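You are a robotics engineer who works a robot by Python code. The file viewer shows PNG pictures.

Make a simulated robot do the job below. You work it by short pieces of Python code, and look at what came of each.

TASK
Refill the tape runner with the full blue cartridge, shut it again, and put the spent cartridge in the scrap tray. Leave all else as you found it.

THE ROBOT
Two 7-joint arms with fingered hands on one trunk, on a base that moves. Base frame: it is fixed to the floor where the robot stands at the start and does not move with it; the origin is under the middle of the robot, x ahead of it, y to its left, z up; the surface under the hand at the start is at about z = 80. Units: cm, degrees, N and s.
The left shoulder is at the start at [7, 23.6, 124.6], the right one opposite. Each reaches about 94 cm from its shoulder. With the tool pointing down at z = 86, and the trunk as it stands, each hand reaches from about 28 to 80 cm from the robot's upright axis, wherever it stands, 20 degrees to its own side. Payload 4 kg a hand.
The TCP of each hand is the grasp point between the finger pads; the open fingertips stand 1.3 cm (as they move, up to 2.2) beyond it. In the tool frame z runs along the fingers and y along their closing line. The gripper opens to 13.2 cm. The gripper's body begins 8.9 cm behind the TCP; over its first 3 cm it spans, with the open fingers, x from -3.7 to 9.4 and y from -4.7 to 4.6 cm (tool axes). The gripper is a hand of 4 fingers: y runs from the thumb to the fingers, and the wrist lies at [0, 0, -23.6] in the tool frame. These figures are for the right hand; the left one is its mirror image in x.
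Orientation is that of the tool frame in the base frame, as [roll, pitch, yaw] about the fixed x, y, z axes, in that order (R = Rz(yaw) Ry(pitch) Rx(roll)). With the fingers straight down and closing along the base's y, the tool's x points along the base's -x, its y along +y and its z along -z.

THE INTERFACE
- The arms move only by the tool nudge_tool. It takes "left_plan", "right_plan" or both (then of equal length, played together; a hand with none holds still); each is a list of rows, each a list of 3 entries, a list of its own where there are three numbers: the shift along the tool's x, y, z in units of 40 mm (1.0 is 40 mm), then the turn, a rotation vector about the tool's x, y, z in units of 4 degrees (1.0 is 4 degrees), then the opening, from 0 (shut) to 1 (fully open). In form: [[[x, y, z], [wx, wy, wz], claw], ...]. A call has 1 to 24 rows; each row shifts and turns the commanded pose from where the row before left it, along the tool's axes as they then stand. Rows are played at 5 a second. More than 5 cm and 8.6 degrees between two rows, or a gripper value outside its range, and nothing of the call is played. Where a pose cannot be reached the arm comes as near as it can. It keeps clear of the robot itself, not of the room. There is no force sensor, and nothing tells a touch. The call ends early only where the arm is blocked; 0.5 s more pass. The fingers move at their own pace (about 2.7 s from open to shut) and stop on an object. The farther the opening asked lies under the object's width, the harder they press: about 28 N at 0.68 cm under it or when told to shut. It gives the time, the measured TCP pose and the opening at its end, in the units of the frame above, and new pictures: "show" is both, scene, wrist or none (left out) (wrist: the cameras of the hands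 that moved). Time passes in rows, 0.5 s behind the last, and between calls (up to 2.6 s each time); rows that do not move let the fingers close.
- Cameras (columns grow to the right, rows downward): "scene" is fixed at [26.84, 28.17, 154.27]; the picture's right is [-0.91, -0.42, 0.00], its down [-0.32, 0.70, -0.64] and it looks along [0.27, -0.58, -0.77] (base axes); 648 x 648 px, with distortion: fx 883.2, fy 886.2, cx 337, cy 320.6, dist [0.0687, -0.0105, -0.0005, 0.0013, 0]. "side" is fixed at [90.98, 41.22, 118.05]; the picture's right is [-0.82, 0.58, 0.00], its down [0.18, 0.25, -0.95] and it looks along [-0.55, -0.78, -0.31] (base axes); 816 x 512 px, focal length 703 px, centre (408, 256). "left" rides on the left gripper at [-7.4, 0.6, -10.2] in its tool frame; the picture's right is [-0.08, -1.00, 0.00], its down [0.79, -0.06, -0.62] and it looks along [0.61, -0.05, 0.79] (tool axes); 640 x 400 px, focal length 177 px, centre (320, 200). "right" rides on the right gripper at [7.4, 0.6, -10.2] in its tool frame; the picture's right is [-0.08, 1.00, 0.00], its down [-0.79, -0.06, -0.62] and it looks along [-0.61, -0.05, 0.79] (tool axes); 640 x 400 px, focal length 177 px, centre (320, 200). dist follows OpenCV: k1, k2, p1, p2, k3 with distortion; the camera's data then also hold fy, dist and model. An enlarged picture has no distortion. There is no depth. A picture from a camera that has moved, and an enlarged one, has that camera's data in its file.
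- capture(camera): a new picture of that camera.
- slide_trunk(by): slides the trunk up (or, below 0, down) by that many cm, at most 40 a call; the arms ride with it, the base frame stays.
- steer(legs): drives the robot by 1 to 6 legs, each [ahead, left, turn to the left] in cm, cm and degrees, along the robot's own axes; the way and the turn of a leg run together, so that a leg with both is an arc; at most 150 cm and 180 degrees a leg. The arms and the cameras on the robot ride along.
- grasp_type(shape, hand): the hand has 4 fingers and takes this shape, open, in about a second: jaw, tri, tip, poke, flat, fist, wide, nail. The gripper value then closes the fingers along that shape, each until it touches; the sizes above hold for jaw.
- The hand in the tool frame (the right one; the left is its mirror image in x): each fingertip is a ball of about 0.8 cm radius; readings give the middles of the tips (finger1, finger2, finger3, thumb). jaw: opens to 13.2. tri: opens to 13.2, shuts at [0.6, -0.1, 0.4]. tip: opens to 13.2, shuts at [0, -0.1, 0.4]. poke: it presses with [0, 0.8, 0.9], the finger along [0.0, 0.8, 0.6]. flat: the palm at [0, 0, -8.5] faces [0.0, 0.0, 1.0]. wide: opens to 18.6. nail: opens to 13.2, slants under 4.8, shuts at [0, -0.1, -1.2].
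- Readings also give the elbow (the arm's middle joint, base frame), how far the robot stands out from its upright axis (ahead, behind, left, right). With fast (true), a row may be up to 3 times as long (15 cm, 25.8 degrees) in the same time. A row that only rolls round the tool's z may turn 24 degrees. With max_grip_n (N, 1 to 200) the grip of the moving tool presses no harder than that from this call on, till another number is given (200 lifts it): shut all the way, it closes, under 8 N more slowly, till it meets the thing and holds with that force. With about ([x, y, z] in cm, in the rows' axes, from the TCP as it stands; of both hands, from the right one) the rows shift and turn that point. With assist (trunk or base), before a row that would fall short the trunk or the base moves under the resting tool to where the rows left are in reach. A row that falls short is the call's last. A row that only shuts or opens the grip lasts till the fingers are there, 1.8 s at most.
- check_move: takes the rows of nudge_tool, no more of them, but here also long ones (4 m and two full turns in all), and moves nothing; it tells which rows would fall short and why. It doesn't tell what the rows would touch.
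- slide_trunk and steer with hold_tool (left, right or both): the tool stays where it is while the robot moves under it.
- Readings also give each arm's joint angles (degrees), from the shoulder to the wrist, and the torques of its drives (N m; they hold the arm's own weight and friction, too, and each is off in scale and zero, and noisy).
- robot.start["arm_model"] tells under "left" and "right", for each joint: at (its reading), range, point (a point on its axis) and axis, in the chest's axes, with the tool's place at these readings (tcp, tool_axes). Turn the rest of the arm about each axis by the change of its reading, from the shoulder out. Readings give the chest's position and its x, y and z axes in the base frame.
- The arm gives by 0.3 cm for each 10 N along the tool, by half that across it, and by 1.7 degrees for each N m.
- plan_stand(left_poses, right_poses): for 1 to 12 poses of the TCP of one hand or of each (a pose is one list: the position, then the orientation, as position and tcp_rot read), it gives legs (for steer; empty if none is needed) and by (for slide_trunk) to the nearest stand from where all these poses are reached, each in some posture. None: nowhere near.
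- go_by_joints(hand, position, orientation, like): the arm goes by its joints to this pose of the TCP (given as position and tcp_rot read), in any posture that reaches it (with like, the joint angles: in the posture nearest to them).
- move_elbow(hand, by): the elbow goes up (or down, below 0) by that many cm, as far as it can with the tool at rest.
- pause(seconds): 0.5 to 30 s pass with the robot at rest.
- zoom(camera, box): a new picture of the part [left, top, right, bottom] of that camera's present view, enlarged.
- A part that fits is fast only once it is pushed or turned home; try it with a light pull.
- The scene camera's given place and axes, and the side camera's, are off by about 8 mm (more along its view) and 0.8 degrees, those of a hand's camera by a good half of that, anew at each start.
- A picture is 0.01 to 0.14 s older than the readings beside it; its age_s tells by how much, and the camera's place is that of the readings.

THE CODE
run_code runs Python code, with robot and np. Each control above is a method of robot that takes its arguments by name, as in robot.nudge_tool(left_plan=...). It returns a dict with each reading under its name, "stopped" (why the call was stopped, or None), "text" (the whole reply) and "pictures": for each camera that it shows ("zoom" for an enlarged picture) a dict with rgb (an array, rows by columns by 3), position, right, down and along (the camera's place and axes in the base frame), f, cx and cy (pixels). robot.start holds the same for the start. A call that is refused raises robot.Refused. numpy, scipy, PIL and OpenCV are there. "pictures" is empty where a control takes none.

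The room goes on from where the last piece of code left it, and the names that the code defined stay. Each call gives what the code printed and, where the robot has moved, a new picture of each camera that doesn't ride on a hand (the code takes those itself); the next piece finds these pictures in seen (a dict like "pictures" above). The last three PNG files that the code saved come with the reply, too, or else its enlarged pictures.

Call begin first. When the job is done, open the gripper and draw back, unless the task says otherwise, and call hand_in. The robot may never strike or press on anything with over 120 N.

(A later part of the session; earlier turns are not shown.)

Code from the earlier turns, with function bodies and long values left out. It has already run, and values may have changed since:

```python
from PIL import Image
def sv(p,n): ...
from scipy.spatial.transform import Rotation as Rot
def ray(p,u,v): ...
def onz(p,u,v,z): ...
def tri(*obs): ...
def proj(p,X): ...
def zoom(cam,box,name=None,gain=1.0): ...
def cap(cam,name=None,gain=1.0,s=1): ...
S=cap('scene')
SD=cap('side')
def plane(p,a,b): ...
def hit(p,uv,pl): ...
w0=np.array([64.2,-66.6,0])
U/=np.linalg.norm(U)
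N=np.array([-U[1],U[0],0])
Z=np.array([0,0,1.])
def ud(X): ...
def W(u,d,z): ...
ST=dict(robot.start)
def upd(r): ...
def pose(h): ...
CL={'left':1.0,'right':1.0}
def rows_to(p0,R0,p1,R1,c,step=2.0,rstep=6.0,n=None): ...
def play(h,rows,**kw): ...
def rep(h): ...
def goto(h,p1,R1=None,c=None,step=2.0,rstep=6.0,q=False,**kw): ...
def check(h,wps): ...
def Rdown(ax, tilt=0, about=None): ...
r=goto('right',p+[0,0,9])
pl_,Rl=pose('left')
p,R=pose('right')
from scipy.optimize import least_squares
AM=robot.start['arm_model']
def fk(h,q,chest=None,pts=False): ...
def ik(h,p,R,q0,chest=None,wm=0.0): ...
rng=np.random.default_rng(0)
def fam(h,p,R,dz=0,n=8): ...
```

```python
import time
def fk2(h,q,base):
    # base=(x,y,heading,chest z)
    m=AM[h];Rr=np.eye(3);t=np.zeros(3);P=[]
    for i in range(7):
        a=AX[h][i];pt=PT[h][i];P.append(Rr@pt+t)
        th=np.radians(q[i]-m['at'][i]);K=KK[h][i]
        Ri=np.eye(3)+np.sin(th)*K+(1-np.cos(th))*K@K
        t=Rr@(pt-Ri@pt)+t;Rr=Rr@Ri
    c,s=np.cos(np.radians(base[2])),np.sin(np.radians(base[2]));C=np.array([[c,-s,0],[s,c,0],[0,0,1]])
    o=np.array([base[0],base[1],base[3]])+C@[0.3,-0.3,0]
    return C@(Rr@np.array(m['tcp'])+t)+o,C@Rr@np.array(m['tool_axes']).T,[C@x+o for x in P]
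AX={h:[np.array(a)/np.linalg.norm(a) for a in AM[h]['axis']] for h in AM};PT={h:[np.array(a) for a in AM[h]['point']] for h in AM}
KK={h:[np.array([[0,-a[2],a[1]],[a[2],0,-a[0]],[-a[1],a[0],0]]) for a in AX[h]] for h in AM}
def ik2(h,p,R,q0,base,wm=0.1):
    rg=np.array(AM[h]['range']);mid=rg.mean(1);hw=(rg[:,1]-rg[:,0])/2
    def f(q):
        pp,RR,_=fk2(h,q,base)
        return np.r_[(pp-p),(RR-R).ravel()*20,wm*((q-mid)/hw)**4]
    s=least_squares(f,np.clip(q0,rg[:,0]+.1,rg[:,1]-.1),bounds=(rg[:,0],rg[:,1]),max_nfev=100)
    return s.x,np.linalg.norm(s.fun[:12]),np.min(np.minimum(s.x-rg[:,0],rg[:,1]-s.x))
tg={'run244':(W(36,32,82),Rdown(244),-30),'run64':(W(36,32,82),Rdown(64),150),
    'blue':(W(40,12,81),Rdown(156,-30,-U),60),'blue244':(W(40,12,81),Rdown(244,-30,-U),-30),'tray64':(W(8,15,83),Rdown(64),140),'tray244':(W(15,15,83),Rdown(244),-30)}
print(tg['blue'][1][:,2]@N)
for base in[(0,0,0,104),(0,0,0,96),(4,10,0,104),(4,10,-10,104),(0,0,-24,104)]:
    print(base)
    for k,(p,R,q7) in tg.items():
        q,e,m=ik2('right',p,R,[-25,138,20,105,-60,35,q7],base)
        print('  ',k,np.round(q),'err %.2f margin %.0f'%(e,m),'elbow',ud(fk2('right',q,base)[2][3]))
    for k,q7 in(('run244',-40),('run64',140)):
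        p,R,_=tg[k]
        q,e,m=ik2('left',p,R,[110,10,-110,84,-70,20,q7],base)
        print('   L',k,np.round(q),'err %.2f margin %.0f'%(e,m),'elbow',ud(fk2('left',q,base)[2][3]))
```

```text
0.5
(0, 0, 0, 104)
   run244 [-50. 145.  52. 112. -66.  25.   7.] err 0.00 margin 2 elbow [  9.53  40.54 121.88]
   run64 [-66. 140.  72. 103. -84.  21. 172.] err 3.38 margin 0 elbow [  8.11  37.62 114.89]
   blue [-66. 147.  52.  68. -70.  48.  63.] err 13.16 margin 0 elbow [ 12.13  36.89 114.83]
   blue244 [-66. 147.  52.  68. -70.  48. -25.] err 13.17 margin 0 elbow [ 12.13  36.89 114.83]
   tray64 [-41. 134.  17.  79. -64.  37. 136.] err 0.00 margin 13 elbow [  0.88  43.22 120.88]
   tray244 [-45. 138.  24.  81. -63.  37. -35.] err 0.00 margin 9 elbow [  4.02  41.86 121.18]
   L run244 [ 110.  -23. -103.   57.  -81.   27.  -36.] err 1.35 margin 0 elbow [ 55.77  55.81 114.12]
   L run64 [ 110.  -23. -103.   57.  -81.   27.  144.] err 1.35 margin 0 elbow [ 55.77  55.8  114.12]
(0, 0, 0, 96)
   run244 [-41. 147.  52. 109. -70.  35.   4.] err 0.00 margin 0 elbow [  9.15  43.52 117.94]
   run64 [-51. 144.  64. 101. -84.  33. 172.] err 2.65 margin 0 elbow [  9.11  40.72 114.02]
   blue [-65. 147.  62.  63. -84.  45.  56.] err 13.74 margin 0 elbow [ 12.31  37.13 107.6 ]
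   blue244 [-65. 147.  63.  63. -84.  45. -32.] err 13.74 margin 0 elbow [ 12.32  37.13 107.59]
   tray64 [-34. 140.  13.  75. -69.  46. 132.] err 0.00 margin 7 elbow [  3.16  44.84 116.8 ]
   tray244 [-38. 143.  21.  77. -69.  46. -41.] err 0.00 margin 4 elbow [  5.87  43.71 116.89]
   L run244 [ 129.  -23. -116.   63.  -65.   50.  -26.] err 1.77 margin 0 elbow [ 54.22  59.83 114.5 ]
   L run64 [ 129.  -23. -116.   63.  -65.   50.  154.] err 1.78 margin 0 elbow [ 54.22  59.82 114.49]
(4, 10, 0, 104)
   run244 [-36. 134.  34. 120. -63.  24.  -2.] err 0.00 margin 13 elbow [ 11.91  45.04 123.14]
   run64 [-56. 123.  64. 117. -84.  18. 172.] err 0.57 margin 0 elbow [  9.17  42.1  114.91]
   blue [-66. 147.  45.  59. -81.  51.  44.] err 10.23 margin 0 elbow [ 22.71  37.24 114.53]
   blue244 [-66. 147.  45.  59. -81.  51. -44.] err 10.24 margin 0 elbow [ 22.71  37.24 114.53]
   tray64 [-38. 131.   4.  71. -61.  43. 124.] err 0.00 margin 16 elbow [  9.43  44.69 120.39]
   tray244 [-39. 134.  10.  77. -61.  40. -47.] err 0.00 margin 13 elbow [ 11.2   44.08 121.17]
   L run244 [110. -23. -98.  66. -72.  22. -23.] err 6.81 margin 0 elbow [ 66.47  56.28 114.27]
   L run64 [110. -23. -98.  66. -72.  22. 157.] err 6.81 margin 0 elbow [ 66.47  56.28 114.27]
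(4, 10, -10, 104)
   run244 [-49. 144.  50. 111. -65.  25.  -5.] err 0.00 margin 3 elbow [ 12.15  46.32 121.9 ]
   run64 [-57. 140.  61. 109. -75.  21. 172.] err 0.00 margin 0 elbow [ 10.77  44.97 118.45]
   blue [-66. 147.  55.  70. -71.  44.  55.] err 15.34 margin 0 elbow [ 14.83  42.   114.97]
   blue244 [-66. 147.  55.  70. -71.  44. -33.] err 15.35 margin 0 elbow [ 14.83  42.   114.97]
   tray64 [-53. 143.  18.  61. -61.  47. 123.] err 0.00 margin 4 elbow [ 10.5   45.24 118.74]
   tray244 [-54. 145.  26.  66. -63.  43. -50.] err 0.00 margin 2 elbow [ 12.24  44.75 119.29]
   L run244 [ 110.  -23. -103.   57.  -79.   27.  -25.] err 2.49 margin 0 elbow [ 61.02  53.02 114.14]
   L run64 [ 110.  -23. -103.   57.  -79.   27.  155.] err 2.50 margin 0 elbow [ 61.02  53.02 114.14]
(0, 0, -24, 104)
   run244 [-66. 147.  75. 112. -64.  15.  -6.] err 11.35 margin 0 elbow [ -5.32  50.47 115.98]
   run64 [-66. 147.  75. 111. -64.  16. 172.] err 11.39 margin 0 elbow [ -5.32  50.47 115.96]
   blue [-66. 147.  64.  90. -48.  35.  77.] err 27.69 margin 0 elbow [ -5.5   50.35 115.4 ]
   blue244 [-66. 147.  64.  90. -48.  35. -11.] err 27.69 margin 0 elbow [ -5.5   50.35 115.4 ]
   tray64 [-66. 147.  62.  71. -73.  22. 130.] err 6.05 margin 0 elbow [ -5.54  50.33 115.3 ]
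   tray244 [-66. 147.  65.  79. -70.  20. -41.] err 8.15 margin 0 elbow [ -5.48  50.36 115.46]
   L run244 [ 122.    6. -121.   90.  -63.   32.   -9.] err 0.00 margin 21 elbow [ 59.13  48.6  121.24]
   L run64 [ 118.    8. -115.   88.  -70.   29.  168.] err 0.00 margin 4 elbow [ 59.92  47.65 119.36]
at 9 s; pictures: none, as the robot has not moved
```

```python
for base in[(0,0,0,124),(0,0,0,134),(4,9,-12,124),(4,9,-24,124),(4,9,-24,134),(9,7,-24,134)]:
    print(base)
    for k,(p,R,q7) in tg.items():
        q,e,m=ik2('right',p,R,[80,30,-100,90,-60,-10,q7],base)
        print('  ',k,np.round(q),'err %.2f margin %.0f'%(e,m),'elbow',ud(fk2('right',q,base)[2][3]))
    for k,q7 in(('run244',-40),('run64',140),('blue',-100)):
        p,R,_=tg[k]
        q,e,m=ik2('left',p,R,[110,10,-110,84,-70,20,q7],base)
        print('   L',k,np.round(q),'err %.2f margin %.0f'%(e,m),'elbow',ud(fk2('left',q,base)[2][3]))
L2=cap('left','a.png',1.0,2);R2=cap('right','b.png',1.2,2)
```

```text
(0, 0, 0, 124)
   run244 [  95.   37. -118.  103.  -65.   -1.    0.] err 0.00 margin 19 elbow [ 10.65  35.4  125.3 ]
   run64 [ 74.  41. -87.  99. -84. -12. 172.] err 0.57 margin 0 elbow [  8.26  36.69 116.48]
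   blue [  86.    8. -147.   28.  -56.   66.   60.] err 8.16 margin 0 elbow [ 26.88  37.1  119.47]
   blue244 [  86.    8. -147.   28.  -56.   66.  -28.] err 8.16 margin 0 elbow [ 26.88  37.1  119.47]
   tray64 [  92.   60. -114.   69.  -70.    9.  126.] err 0.00 margin 14 elbow [ -2.06  39.95 123.55]
   tray244 [  93.   53. -116.   71.  -68.   10.  -45.] err 0.00 margin 16 elbow [  1.53  38.07 124.14]
   L run244 [ 77. -23. -92.  45. -81. -11. -49.] err 1.75 margin 0 elbow [ 56.02  55.01 116.96]
   L run64 [ 77. -23. -92.  45. -81. -11. 131.] err 1.75 margin 0 elbow [ 56.02  55.01 116.95]
   L blue [  92.  -23. -147.   35.  -28.   57. -108.] err 20.68 margin 0 elbow [ 57.82  54.21 122.5 ]
(0, 0, 0, 134)
   run244 [  77.   36. -110.   91.  -63.  -11.   -9.] err 0.00 margin 21 elbow [ 11.43  36.1  126.56]
   run64 [ 69.  37. -97.  90. -70. -16. 166.] err 0.00 margin 6 elbow [ 10.11  37.23 123.21]
   blue [  76.    7. -147.   21.  -45.   63.   66.] err 9.60 margin 0 elbow [ 26.88  38.59 123.3 ]
   blue244 [  76.    7. -147.   21.  -45.   63.  -22.] err 9.61 margin 0 elbow [ 26.88  38.59 123.3 ]
   tray64 [  72.   54. -100.   56.  -64.    5.  120.] err 0.00 margin 20 elbow [  0.54  39.44 126.61]
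   tray244 [  75.   48. -105.   59.  -63.    5.  -51.] err 0.00 margin 21 elbow [  3.98  37.85 126.99]
   L run244 [  41.  -23.  -41.   41.  -57.  -76. -104.] err 2.28 margin 0 elbow [ 53.82  62.36 112.14]
   L run64 [ 41. -23. -41.  41. -57. -76.  76.] err 2.28 margin 0 elbow [ 53.82  62.36 112.14]
   L blue [  82.  -23. -147.   32.  -30.   48. -114.] err 22.47 margin 0 elbow [ 57.52  54.88 127.14]
(4, 9, -12, 124)
   run244 [  95.   35. -118.  100.  -65.   -0.  -12.] err 0.00 margin 19 elbow [ 12.06  40.99 125.34]
   run64 [  90.   36. -111.   99.  -70.   -3.  167.] err 0.00 margin 5 elbow [ 11.29  41.23 123.34]
   blue [  87.    2. -147.   28.  -58.   63.   52.] err 9.93 margin 0 elbow [ 30.35  40.36 119.81]
   blue244 [  87.    2. -147.   28.  -58.   63.  -36.] err 9.94 margin 0 elbow [ 30.35  40.36 119.81]
   tray64 [  89.   42. -118.   45.  -69.   19.  111.] err 0.00 margin 15 elbow [  7.95  42.64 122.43]
   tray244 [  91.   39. -118.   52.  -68.   17.  -59.] err 0.00 margin 16 elbow [  9.77  41.81 123.21]
   L run244 [ 77. -23. -93.  42. -81.  -9. -40.] err 1.42 margin 0 elbow [ 59.03  51.18 117.3 ]
   L run64 [ 77. -23. -93.  42. -81.  -9. 140.] err 1.42 margin 0 elbow [ 59.03  51.18 117.29]
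   L blue [  89.  -23. -147.   29.  -35.   60. -105.] err 18.03 margin 0 elbow [ 60.58  50.22 120.91]
(4, 9, -24, 124)
   run244 [  94.   16. -118.   88.  -64.    6.  -17.] err 0.00 margin 20 elbow [ 13.76  44.79 125.43]
   run64 [  90.   18. -111.   86.  -69.    2.  161.] err 0.00 margin 11 elbow [ 12.93  44.96 123.3 ]
   blue [  87.  -10. -147.   27.  -52.   61.   57.] err 13.16 margin 0 elbow [ 28.46  45.11 120.03]
   blue244 [  87.  -10. -147.   27.  -52.   61.  -31.] err 13.17 margin 0 elbow [ 28.46  45.11 120.03]
   tray64 [  87.   12. -147.   22.  -56.   50.  120.] err 0.01 margin 0 elbow [ 15.12  44.81 119.53]
   tray244 [  88.    9. -137.   26.  -62.   41.  -60.] err 0.00 margin 10 elbow [ 17.43  44.39 120.52]
   L run244 [  91.  -10. -116.   64.  -67.   13.  -16.] err 0.00 margin 13 elbow [ 59.24  45.17 123.47]
   L run64 [  87.   -9. -109.   61.  -73.    6.  160.] err 0.00 margin 11 elbow [ 59.8   45.12 121.41]
   L blue [  87.  -15. -147.   25.  -46.   62. -112.] err 14.48 margin 0 elbow [ 57.19  46.03 119.81]
(4, 9, -24, 134)
   run244 [  79.   15. -112.   75.  -63.   -4.  -27.] err 0.00 margin 21 elbow [ 14.85  45.46 126.28]
   run64 [  74.   16. -104.   73.  -68.   -9.  149.] err 0.00 margin 16 elbow [ 14.18  46.15 124.16]
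   blue [  78.  -10. -147.   21.  -46.   55.   59.] err 14.86 margin 0 elbow [ 28.53  46.27 124.5 ]
   blue244 [  78.  -10. -147.   21.  -46.   55.  -29.] err 14.86 margin 0 elbow [ 28.54  46.27 124.5 ]
   tray64 [  75.   11. -147.   16.  -44.   47.  127.] err 1.52 margin 0 elbow [ 15.83  46.27 122.87]
   tray244 [  76.    5. -147.   17.  -46.   46.  -49.] err 0.94 margin 0 elbow [ 19.26  45.85 123.09]
   L run244 [  74.  -13. -109.   45.  -68.   -0.  -31.] err 0.00 margin 10 elbow [ 57.24  47.31 123.95]
   L run64 [ 70. -12. -98.  42. -73. -10. 142.] err 0.00 margin 11 elbow [ 57.55  47.86 122.09]
   L blue [  78.  -15. -147.   21.  -42.   55. -112.] err 16.33 margin 0 elbow [ 57.18  47.17 124.48]
(9, 7, -24, 134)
   run244 [  79.   19. -113.   88.  -63.  -10.  -19.] err 0.00 margin 21 elbow [ 12.57  40.58 126.46]
   run64 [  73.   21. -105.   87.  -69.  -14.  158.] err 0.00 margin 14 elbow [ 11.66  41.54 123.87]
   blue [  78.  -11. -147.   24.  -51.   56.   57.] err 11.49 margin 0 elbow [ 29.16  41.   124.44]
   blue244 [  78.  -11. -147.   24.  -51.   56.  -31.] err 11.49 margin 0 elbow [ 29.17  41.   124.44]
   tray64 [  76.   22. -112.   30.  -64.   16.  105.] err 0.00 margin 20 elbow [ 10.54  41.57 124.93]
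   tray244 [  77.   20. -111.   38.  -65.   11.  -65.] err 0.00 margin 19 elbow [ 11.74  41.04 125.52]
   L run244 [  76.   -8. -111.   64.  -67.   -4.  -18.] err 0.00 margin 15 elbow [ 60.25  40.89 124.68]
   L run64 [  70.   -7. -101.   61.  -73.  -13.  156.] err 0.00 margin 11 elbow [ 60.99  41.59 122.05]
   L blue [  77.  -17. -147.   23.  -46.   56. -113.] err 13.08 margin 0 elbow [ 56.68  42.04 124.47]
at 9 s; pictures: a.png, b.png
```

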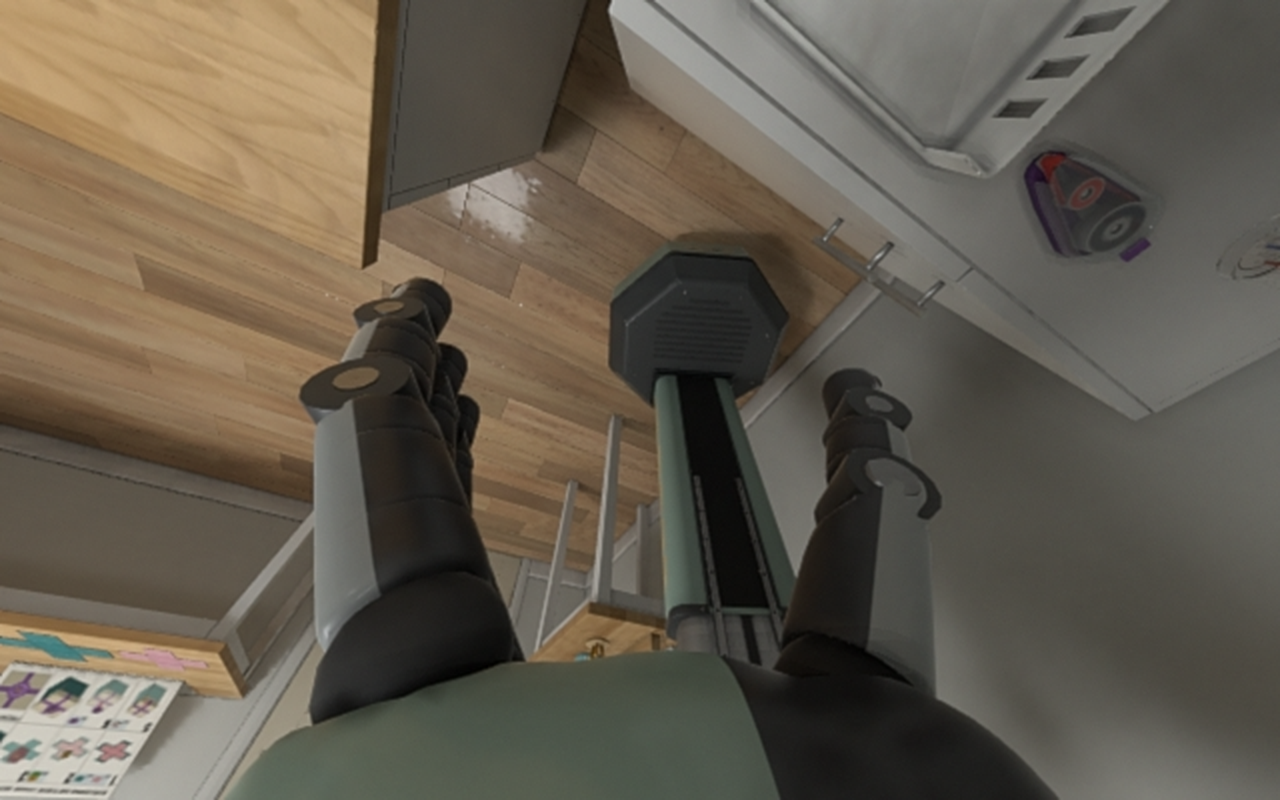

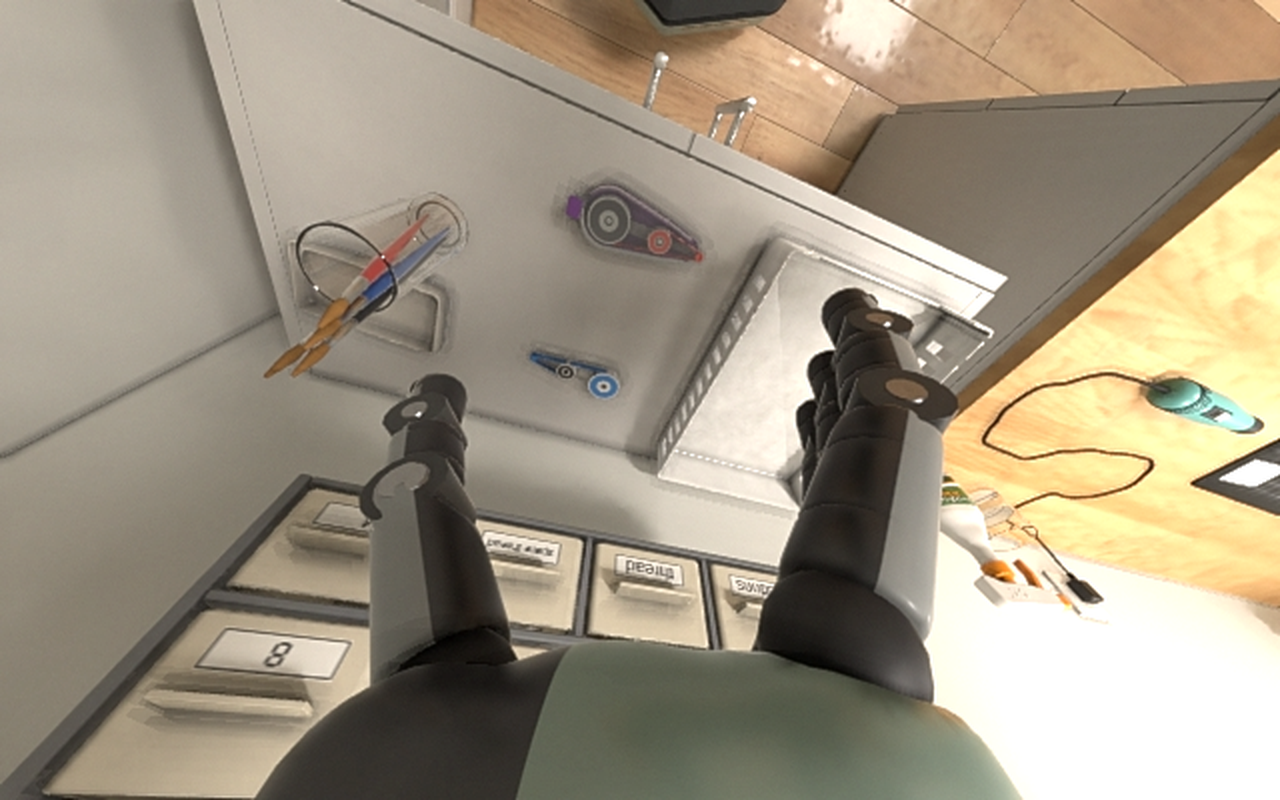

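```python
tg['blue']=(W(40,12,81),Rdown(156,30,-U),60);tg['blue244']=(W(40,12,81),Rdown(244,30,-U),-30)
print(tg['blue'][1][:,2]@N)
for base in[(0,0,0,104),(4,10,0,104)]:
    print(base)
    for k in('blue','blue244'):
        p,R,q7=tg[k]
        q,e,m=ik2('right',p,R,[-25,138,20,105,-60,35,q7],base)
        print('  B',k,np.round(q),'err %.2f margin %.0f'%(e,m),'elbow',ud(fk2('right',q,base)[2][3]))
for base in[(0,0,0,134),(5,3,-18,134),(7,4,-20,134)]:
    print(base,ud([base[0],base[1],0]))
    for k,(p,R,q7) in tg.items():
        q,e,m=ik2('right',p,R,[80,30,-100,90,-60,-10,q7],base)
        print('  ',k,np.round(q),'err %.2f margin %.0f'%(e,m),'elbow',ud(fk2('right',q,base)[2][3]))
    for k,q7 in(('run244',-40),('run64',140),('blue',-100)):
        p,R,_=tg[k]
        q,e,m=ik2('left',p,R,[110,10,-110,84,-70,20,q7],base)
        print('   L',k,np.round(q),'err %.2f margin %.0f'%(e,m),'elbow',ud(fk2('left',q,base)[2][3]))
print('desk corner',ud(onz(L2,184,133,75)),ud(onz(L2,184,133,85)),'desk foot',ud(onz(L2,272,76,0)))
```

```text
-0.5
(0, 0, 0, 104)
  B blue [-66. 147.  61.  92. -67. -10.  80.] err 1.32 margin 0 elbow [ 12.32  37.01 115.25]
  B blue244 [-66. 147.  61.  92. -67. -10.  -8.] err 1.32 margin 0 elbow [ 12.32  37.01 115.25]
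(4, 10, 0, 104)
  B blue [-54. 139.  42. 100. -57.  -6.  78.] err 0.00 margin 8 elbow [ 17.01  40.13 118.74]
  B blue244 [-54. 139.  42. 100. -57.  -6. -10.] err 0.00 margin 8 elbow [ 17.02  40.13 118.75]
(0, 0, 0, 134) [34.69 85.75  0.  ]
   run244 [  77.   36. -110.   91.  -63.  -11.   -9.] err 0.00 margin 21 elbow [ 11.43  36.1  126.56]
   run64 [ 69.  37. -97.  90. -70. -16. 166.] err 0.00 margin 6 elbow [ 10.11  37.23 123.21]
   blue [ 52.  28. -70.  64. -45. -49.  31.] err 0.00 margin 39 elbow [ 13.7   40.4  115.56]
   blue244 [ 52.  28. -70.  64. -45. -49. -57.] err 0.00 margin 39 elbow [ 13.67  40.49 115.42]
   tray64 [  72.   54. -100.   56.  -64.    5.  120.] err 0.00 margin 20 elbow [  0.54  39.44 126.61]
   tray244 [  75.   48. -105.   59.  -63.    5.  -51.] err 0.00 margin 21 elbow [  3.98  37.85 126.99]
   L run244 [  41.  -23.  -41.   41.  -57.  -76. -104.] err 2.28 margin 0 elbow [ 53.82  62.36 112.14]
   L run64 [ 41. -23. -41.  41. -57. -76.  76.] err 2.28 margin 0 elbow [ 53.82  62.36 112.14]
   L blue [  61.  -23.  -95.   23.  -31.  -22. -172.] err 5.45 margin 0 elbow [ 54.78  57.79 119.09]
(5, 3, -18, 134) [39.47 82.41  0.  ]
   run244 [  79.   18. -113.   85.  -63.   -8.  -15.] err 0.00 margin 21 elbow [ 12.16  39.39 126.45]
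   run64 [  72.   20. -102.   83.  -70.  -14.  161.] err 0.00 margin 11 elbow [ 11.06  40.39 123.42]
   blue [ 59.  11. -83.  56. -43. -43.  29.] err 0.00 margin 34 elbow [ 15.94  42.84 116.8 ]
   blue244 [ 59.  11. -83.  56. -43. -43. -60.] err 0.00 margin 34 elbow [ 15.93  42.86 116.76]
   tray64 [  76.   29. -107.   38.  -65.   10.  112.] err 0.00 margin 19 elbow [  5.72  41.16 125.4 ]
   tray244 [  77.   24. -110.   43.  -64.   10.  -59.] err 0.00 margin 20 elbow [  8.5   40.23 125.83]
   L run244 [  75.   -9. -111.   60.  -67.   -3.  -27.] err 0.00 margin 14 elbow [ 58.48  44.87 124.53]
   L run64 [  71.   -8. -103.   58.  -72.  -10.  148.] err 0.00 margin 12 elbow [ 58.96  45.42 122.6 ]
   L blue [  68.  -10. -107.   35.  -42.  -22. -143.] err 0.00 margin 13 elbow [ 57.56  46.43 120.57]
(7, 4, -20, 134) [41.19 80.99  0.  ]
   run244 [  79.   19. -113.   88.  -63.   -9.  -15.] err 0.00 margin 21 elbow [ 12.05  39.01 126.45]
   run64 [  73.   21. -103.   86.  -70.  -15.  161.] err 0.00 margin 11 elbow [ 10.97  40.04 123.5 ]
   blue [ 59.  13. -84.  60. -44. -44.  29.] err 0.00 margin 36 elbow [ 15.53  42.46 116.55]
   blue244 [ 59.  13. -85.  60. -44. -43. -58.] err 0.00 margin 36 elbow [ 15.59  42.32 116.78]
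   tray64 [  76.   30. -107.   41.  -65.    9.  111.] err 0.00 margin 19 elbow [  5.63  41.05 125.56]
   tray244 [  77.   25. -109.   46.  -64.    9.  -59.] err 0.00 margin 20 elbow [  8.23  40.02 126.03]
   L run244 [  76.   -8. -111.   64.  -67.   -4.  -22.] err 0.00 margin 15 elbow [ 59.52  42.65 124.7 ]
   L run64 [  71.   -7. -103.   61.  -72.  -11.  153.] err 0.00 margin 12 elbow [ 60.14  43.28 122.43]
   L blue [  68.   -7. -106.   43.  -43.  -27. -139.] err 0.00 margin 16 elbow [ 60.12  44.02 120.53]
desk corner [96.53 71.75 75.  ] [91.37 65.37 85.  ] desk foot [95.24 63.74  0.  ]
at 9 s; pictures: none, as the robot has not moved
```

```python
print('legs',ud(onz(L2,311,209,0)),ud(onz(L2,286,242,0)),ud(onz(L2,155,258,0)))
# simulate straight joint path for a stand with more room
b=W(46,97,0);base=(b[0],b[1],25,134);print(base)
c,s=np.cos(np.radians(25)),np.sin(np.radians(25));C=np.array([[c,-s,0],[s,c,0],[0,0,1]])
pt=C@[40,-40,0]+[b[0],b[1],122];Rt=Rdown(205)
qa,e,m=ik2('right',pt,Rt,[-25,138,20,105,-60,35,40],base);print(qa,e,m)
qb,e,m=ik2('right',pt,Rt,[90,50,-100,100,-60,0,40],base);print(qb,e,m)
for t in np.linspace(0,1,9):
    p,R,P=fk2('right',qa+(qb-qa)*t,base);print('%.2f'%t,'tcp',ud(p),'wrist',ud(P[5]),'elbow',ud(P[3]))
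```

```text
legs [ 34.25 138.52   0.  ] [ 36.64 190.93  -0.  ] [155.96 288.36   0.  ]
(np.float64(-5.6663230750282025), np.float64(14.908876203612209), 25, 134)
[ -4.51 133.68  10.88 120.91 -67.35  38.59  45.01] 0.0015181030921102108 13.317316532995505
[ 162.32   57.61 -147.    119.37  -84.     31.92   45.37] 2.102555475353341 1.4210854715202004e-14
0.00 tcp [ 49.97  40.57 122.  ] wrist [ 49.97  40.56 145.63] elbow [ 23.18  52.79 158.24]
0.12 tcp [ 44.48  38.84 121.45] wrist [ 40.47  37.71 144.71] elbow [ 14.79  54.37 153.33]
0.25 tcp [ 43.54  39.77 118.33] wrist [ 35.65  36.43 140.35] elbow [ 10.19  54.14 146.24]
0.38 tcp [ 46.76  42.15 115.29] wrist [ 36.37  35.97 135.6 ] elbow [  9.73  51.95 139.5 ]
0.50 tcp [ 51.73  45.17 113.83] wrist [ 41.07  36.34 132.98] elbow [ 12.58  48.52 135.39]
0.62 tcp [ 55.83  47.72 113.84] wrist [ 46.96  37.65 133.29] elbow [ 17.12  45.12 135.21]
0.75 tcp [ 57.53  48.29 114.79] wrist [ 51.59  39.45 135.88] elbow [ 21.41  43.18 138.93]
0.88 tcp [ 56.34  45.86 116.99] wrist [ 53.5   40.84 139.91] elbow [ 23.84  43.82 145.35]
1.00 tcp [ 51.9   41.08 121.41] wrist [ 51.9   41.33 145.04] elbow [ 23.47  47.61 152.46]
at 9 s; pictures: none, as the robot has not moved
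```

```python
r=upd(robot.slide_trunk(by=15));rep('right');rep('left')
r=upd(robot.steer(legs=[[-2,11,0],[0,0,20]]));print(ST['robot x, y, heading'],ST['chest position']);rep('right');rep('left')
def curbase():
    x,y,hd=ST['robot x, y, heading'];return (x,y,hd,ST['chest position'][2])
goto('right',W(45,38,124),step=2.5)
qa=np.array(ST['right_joint angles'])
qb,e,m=ik2('right',W(43,38,110),Rdown(215),[90,50,-100,100,-60,0,20],curbase());print(qb,e,m)
for t in np.linspace(0,1,9):
    p,R,P=fk2('right',qa+(qb-qa)*t,curbase());print('%.2f'%t,'tcp',ud(p),'wrist',ud(P[5]),'elbow',ud(P[3]))
```

```text
right t 11.0 pos [ 49.71 -18.27 125.  ] ud [ 38.24  32.91 125.  ] rot [ 179.8    0.  -180. ] w 13.18 q [-46.5 146.4  61.4 108.9 -76.2  32.5  70.4] elbow ud [  9.89  41.61 159.13]
left t 11.0 pos [ 46.04  20.26 120.86] ud [ 71.94  51.95 120.86] rot [ 179.9    0.  -180. ] w 13.16 q [ 132.5   39.6 -120.4  119.5  -73.2   26.8 -104.7] elbow ud [ 86.61  76.83 157.36]
[-2.37, 11.14, 19.7] [-1.59, 11.44, 139.3]
right t 13.4 pos [ 50.81  10.83 125.14] ud [ 65.27  43.76 125.14] rot [ 179.9   -0.1 -160.3] w 13.18 q [-46.4 146.5  61.5 109.  -76.2  32.6  70.4] elbow ud [ 35.94  42.26 159.26]
left t 13.4 pos [ 34.45  45.78 120.79] ud [ 90.53  72.93 120.79] rot [ 180.    -0.1 -160.3] w 13.16 q [ 132.5   39.6 -120.4  119.5  -73.2   26.9 -104.7] elbow ud [ 95.47 101.14 157.67]
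right t 15.7 pos [ 47.91 -10.41 124.05] ud [ 44.69  37.76 124.05] rot [ 179.6    0.  -160.2] w 13.18 q [ -9.9 127.1  19.5 126.4 -70.8  32.6  51.9] elbow ud [ 16.84  47.2  160.71]
[ 128.14   74.17 -130.63  126.53  -81.42    5.89   33.91] 0.0016953026670484075 2.5782190909029623
0.00 tcp [ 44.29  38.45 124.44] wrist [ 44.13  38.48 148.07] elbow [ 16.55  47.69 160.54]
0.12 tcp [ 38.93  36.09 123.5 ] wrist [ 36.93  36.38 147.04] elbow [ 10.48  49.91 157.49]
0.25 tcp [ 36.14  35.9  120.62] wrist [ 32.13  35.5  143.9 ] elbow [  6.37  50.96 152.78]
0.38 tcp [ 36.3   36.97 116.91] wrist [ 30.53  35.3  139.76] elbow [  4.52  50.61 147.58]
0.50 tcp [ 38.64  38.65 113.52] wrist [ 31.88  35.52 135.95] elbow [  4.85  48.97 143.08]
0.62 tcp [ 41.69  40.31 111.08] wrist [ 35.09  36.11 133.38] elbow [  6.87  46.5  140.27]
0.75 tcp [ 44.01  41.23 109.64] wrist [ 38.78  36.96 132.28] elbow [  9.81  43.86 139.73]
0.88 tcp [ 44.61  40.62 109.19] wrist [ 41.7   37.73 132.46] elbow [ 12.82  41.78 141.52]
1.00 tcp [ 43.  38. 110.] wrist [ 43.    37.99 133.63] elbow [ 15.11  40.92 145.27]
at 16 s; pictures: scene, side
```

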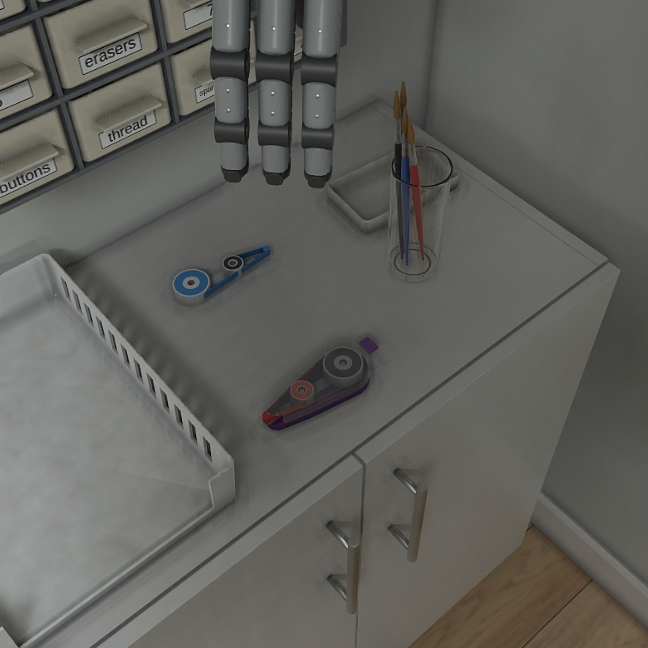

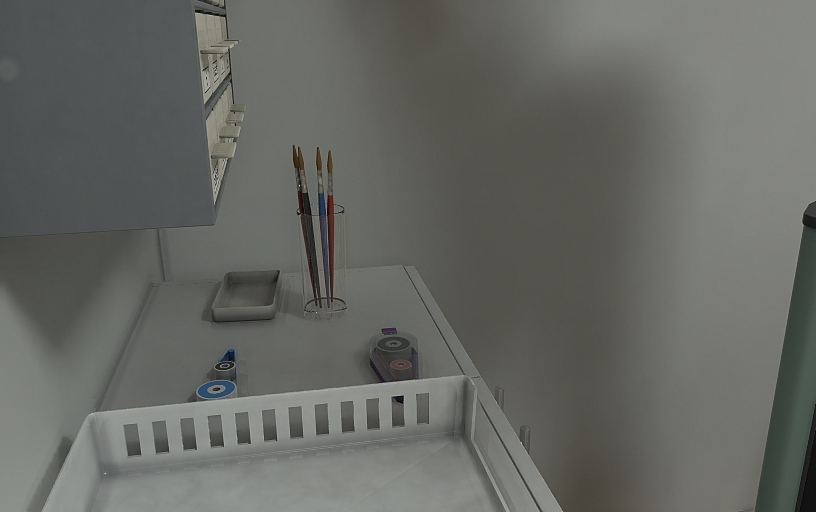

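```python
def eul(R): return [float(x) for x in Rot.from_matrix(R).as_euler('xyz',degrees=True)]
qb,e,m=ik2('right',W(46,38,104),Rdown(215),[110,60,-120,110,-70,0,20],curbase());print(qb,e,m)
for t in np.linspace(0,1,5):
    p,R,P=fk2('right',qa+(qb-qa)*t,curbase());print('%.2f'%t,'tcp',ud(p),'wrist',ud(P[5]),'elbow',ud(P[3]))
r=upd(robot.go_by_joints(hand='right',position=[float(x) for x in W(46,38,104)],orientation=eul(Rdown(215)),like=[float(x) for x in qb]));rep('right')
```

```text
[ 109.9    68.95 -122.85  121.64  -74.32   -1.14   35.18] 0.001538883013569361 9.681570383220077
0.00 tcp [ 44.29  38.45 124.44] wrist [ 44.13  38.48 148.07] elbow [ 16.55  47.69 160.54]
0.25 tcp [ 37.1   35.25 119.25] wrist [ 32.96  34.74 142.51] elbow [  7.09  49.84 152.37]
0.50 tcp [ 39.73  37.7  110.83] wrist [ 33.11  34.64 133.3 ] elbow [  6.01  47.58 142.62]
0.75 tcp [ 45.68  40.82 105.3 ] wrist [ 40.57  36.55 127.97] elbow [ 11.67  42.5  138.52]
1.00 tcp [ 46.  38. 104.] wrist [ 46.    37.99 127.63] elbow [ 18.89  38.84 143.11]
right t 20.6 pos [ 48.23  -9.13 103.98] ud [ 45.99  37.99 103.98] rot [ 179.7    0.  -145.1] w 13.18 q [ 107.5   70.9 -119.   123.1  -76.4   -1.8   35.4] elbow ud [ 18.39  38.78 142.16]
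at 21 s; pictures: scene, side
```

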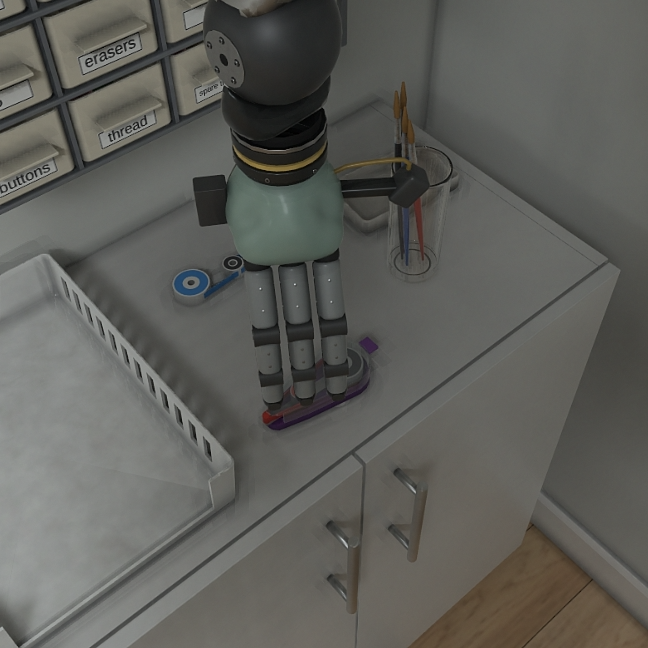

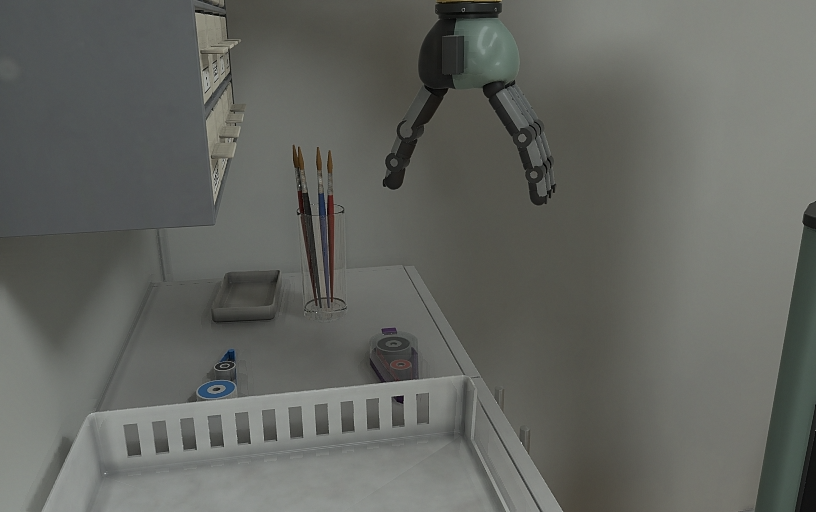

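```python
r=upd(robot.steer(legs=[[0,0,-39.7]],hold_tool='right'));print(ST['robot x, y, heading'],ST['chest position']);rep('right');rep('left')
x,y,hd=ST['robot x, y, heading'];c,s=np.cos(np.radians(hd)),np.sin(np.radians(hd));dx,dy=7-x,4-y
r=upd(robot.steer(legs=[[float(c*dx+s*dy),float(-s*dx+c*dy),0]],hold_tool='right'));print(ST['robot x, y, heading'],ST['chest position']);rep('right');rep('left')
```

```text
[-2.2, 10.67, -19.2] [-1.49, 11.06, 139.45]
right t 26.5 pos [ 48.47  -8.32 104.07] ud [ 46.83  38.1  104.07] rot [-180.     0.  -144.5] w 13.18 q [  99.2    9.2 -111.2   85.6  -71.    10.3   21.8] elbow ud [ 21.41  48.69 144.23]
left t 26.5 pos [ 48.2   15.15 120.82] ud [ 68.15  47.9  120.82] rot [180.    0.  160.8] w 13.16 q [ 132.3   39.7 -120.3  119.7  -73.3   26.6 -104.6] elbow ud [ 89.98  66.96 157.34]
[6.97, 4.71, -19.1] [7.65, 4.38, 139.64]
right t 29.6 pos [ 48.53  -8.39 104.18] ud [ 46.79  38.01 104.18] rot [-180.     0.  -144.5] w 13.18 q [  97.5    8.8 -105.8  105.4  -74.     3.2   41.3] elbow ud [ 19.42  37.49 143.07]
left t 29.6 pos [ 57.29   8.42 120.85] ud [ 65.71  36.86 120.85] rot [180.    0.  160.8] w 13.16 q [ 132.3   39.7 -120.3  119.7  -73.3   26.6 -104.6] elbow ud [ 87.69  55.41 157.6 ]
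at 30 s; pictures: scene, side
```

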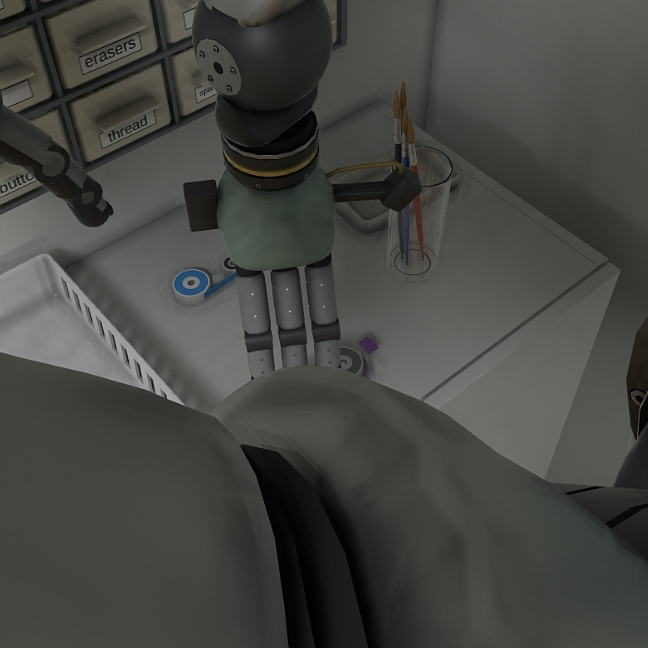

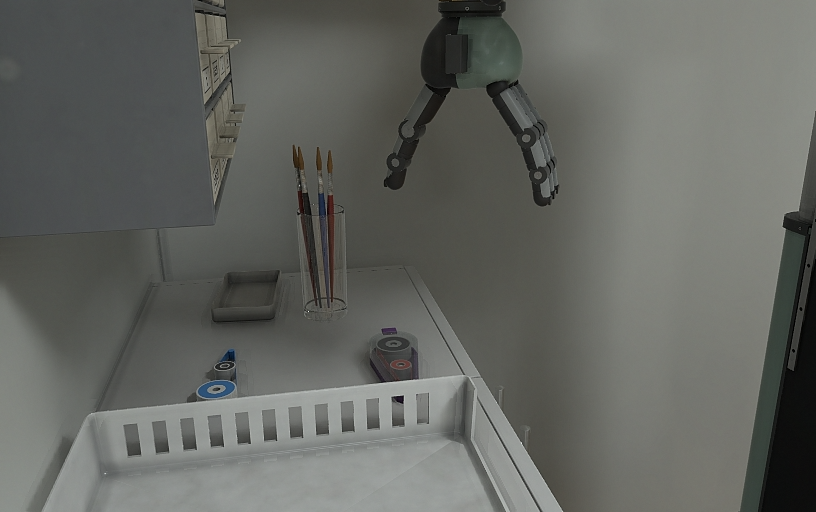

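```python
r=upd(robot.slide_trunk(by=-9));rep('right');rep('left')
goto('left',W(74,42,100),step=3)
r=upd(robot.move_elbow(hand='left',by=-20));rep('left')
```

```text
right t 31.3 pos [48.49 -8.46 95.17] ud [46.71 38.02 95.17] rot [-180.     0.  -144.5] w 13.18 q [  97.6    8.8 -105.7  105.4  -74.1    3.3   41.4] elbow ud [ 19.38  37.43 134.53]
left t 31.3 pos [ 57.28   8.5  112.04] ud [ 65.78  36.9  112.04] rot [180.    0.  160.8] w 13.16 q [ 132.5   39.6 -120.3  119.6  -73.3   26.8 -104.7] elbow ud [ 87.67  55.88 148.48]
left t 33.0 pos [56.16 18.14 99.91] ud [74.12 41.85 99.91] rot [-179.9    0.   160.8] w 13.16 q [ 124.2   55.4 -131.3  128.   -69.2    7.3 -112.9] elbow ud [ 94.41  59.29 141.03]
left t 34.3 pos [56.   17.91 99.95] ud [73.85 41.9  99.95] rot [180.    0.  160.8] w 13.16 q [ 104.5   60.9 -105.3  127.   -83.8    3.9 -114.6] elbow ud [ 96.44  59.41 134.62]
at 34 s; pictures: scene, side
```

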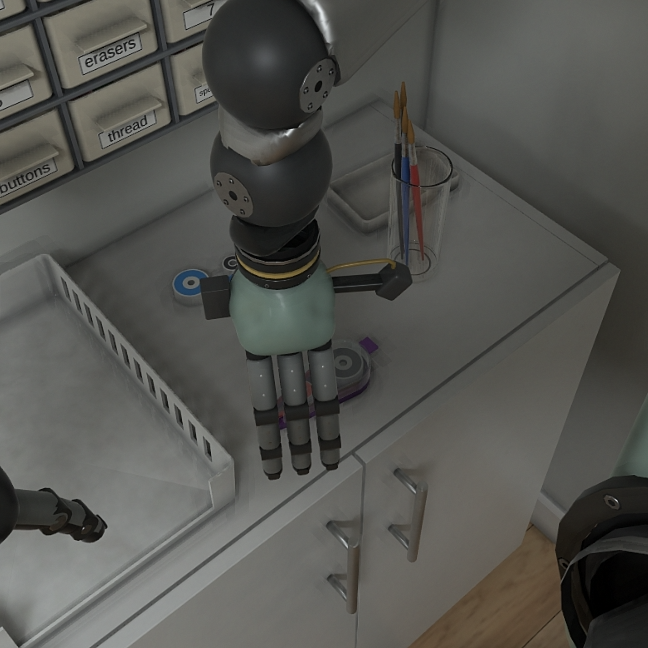

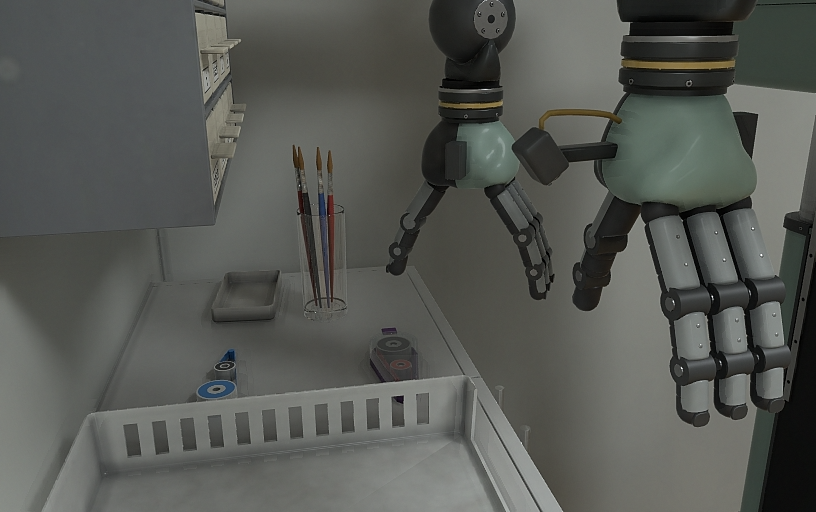

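```python
def zoom_at(cam,X,half,name=None,gain=1.0):
    p=cap(cam);uv=proj(p,X);dist=(np.array(X)-p['position'])@p['along']
    Hh,Ww=p['rgb'].shape[:2]
    hw=max(p['f']*half/dist,Ww/12+1);hh=hw*Hh/Ww
    cx=np.clip(uv[0],hw,Ww-hw);cy=np.clip(uv[1],hh,Hh-hh)
    z=zoom(cam,[round(cx-hw),round(cy-hh),round(cx+hw),round(cy+hh)],name,gain)
    if cam in('left','right'): z['tool']=pose(cam)
    z['cam']=cam
    return z
def montage(ims,name,cols=2,gain=1.0):
    ims=[np.asarray(i['rgb']) if isinstance(i,dict) else i for i in ims]
    h=max(i.shape[0] for i in ims);w=max(i.shape[1] for i in ims);rows=(len(ims)+cols-1)//cols
    M=np.zeros((rows*h,cols*w,3))
    for k,i in enumerate(ims): M[k//cols*h:k//cols*h+i.shape[0],k%cols*w:k%cols*w+i.shape[1]]=i
    Image.fromarray(np.clip(M*gain,0,255).astype('uint8')).save(name)
RUN=np.array([50.6,-18.6,82.2]);BLU=np.array([67.5,-28,81.3])
V=[]
for (u,d,z,ax) in[(40,33,92,244),(39,32,87,244),(39,30,88,200),(39,30,88,156),(38,31,90,110),(37,32,87,70)]:
    goto('right',W(u,d,z),Rdown(ax),rstep=7)
    V.append((zoom_at('right',RUN,9),zoom_at('right',BLU,9)))
montage([v[0] for v in V],'a.png',gain=1.2);montage([v[1] for v in V],'b.png',gain=1.2)
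```

```text
right t 35.7 pos [ 50.3  -16.81  92.16] ud [39.82 32.97 92.16] rot [ 179.6   -0.1 -115.7] w 13.18 q [ 100.4   16.6 -116.8  103.3  -64.6    4.6    1.8] elbow ud [ 14.63  37.85 135.49]
right t 37.4 pos [ 50.98 -18.09  87.11] ud [38.92 31.83 87.11] rot [-179.5   -0.2 -116.3] w 13.18 q [  95.1   16.2 -119.9   98.7  -61.2    0.2   -1.6] elbow ud [ 14.57  37.17 132.3 ]
right t 39.3 pos [ 52.66 -18.74  87.93] ud [39.01 30.03 87.93] rot [ 179.8    0.  -160.1] w 13.18 q [  90.9   18.1 -112.    94.1  -68.    -0.7   36.6] elbow ud [ 13.54  37.48 130.06]
right t 41.1 pos [ 52.75 -18.69  88.03] ud [39.1  29.96 88.03] rot [-180.    -0.2  156.3] w 13.18 q [  88.3   19.  -107.    93.4  -72.5   -2.6   78.7] elbow ud [ 13.44  37.8  128.1 ]
right t 43.0 pos [ 51.2  -19.25  89.85] ud [37.95 31.15 89.85] rot [179.7   0.1 110.1] w 13.18 q [  92.4   21.5 -108.8   99.8  -71.7   -1.3  128.6] elbow ud [ 11.58  37.86 130.35]
right t 44.8 pos [ 50.2  -19.77  86.99] ud [37.07 31.85 86.99] rot [179.9  -0.1  69.6] w 13.18 q [  85.1   23.3 -105.7   98.5  -73.    -7.2  165.8] elbow ud [ 10.65  38.18 126.97]
at 45 s; pictures: scene, side, a.png, b.png
```

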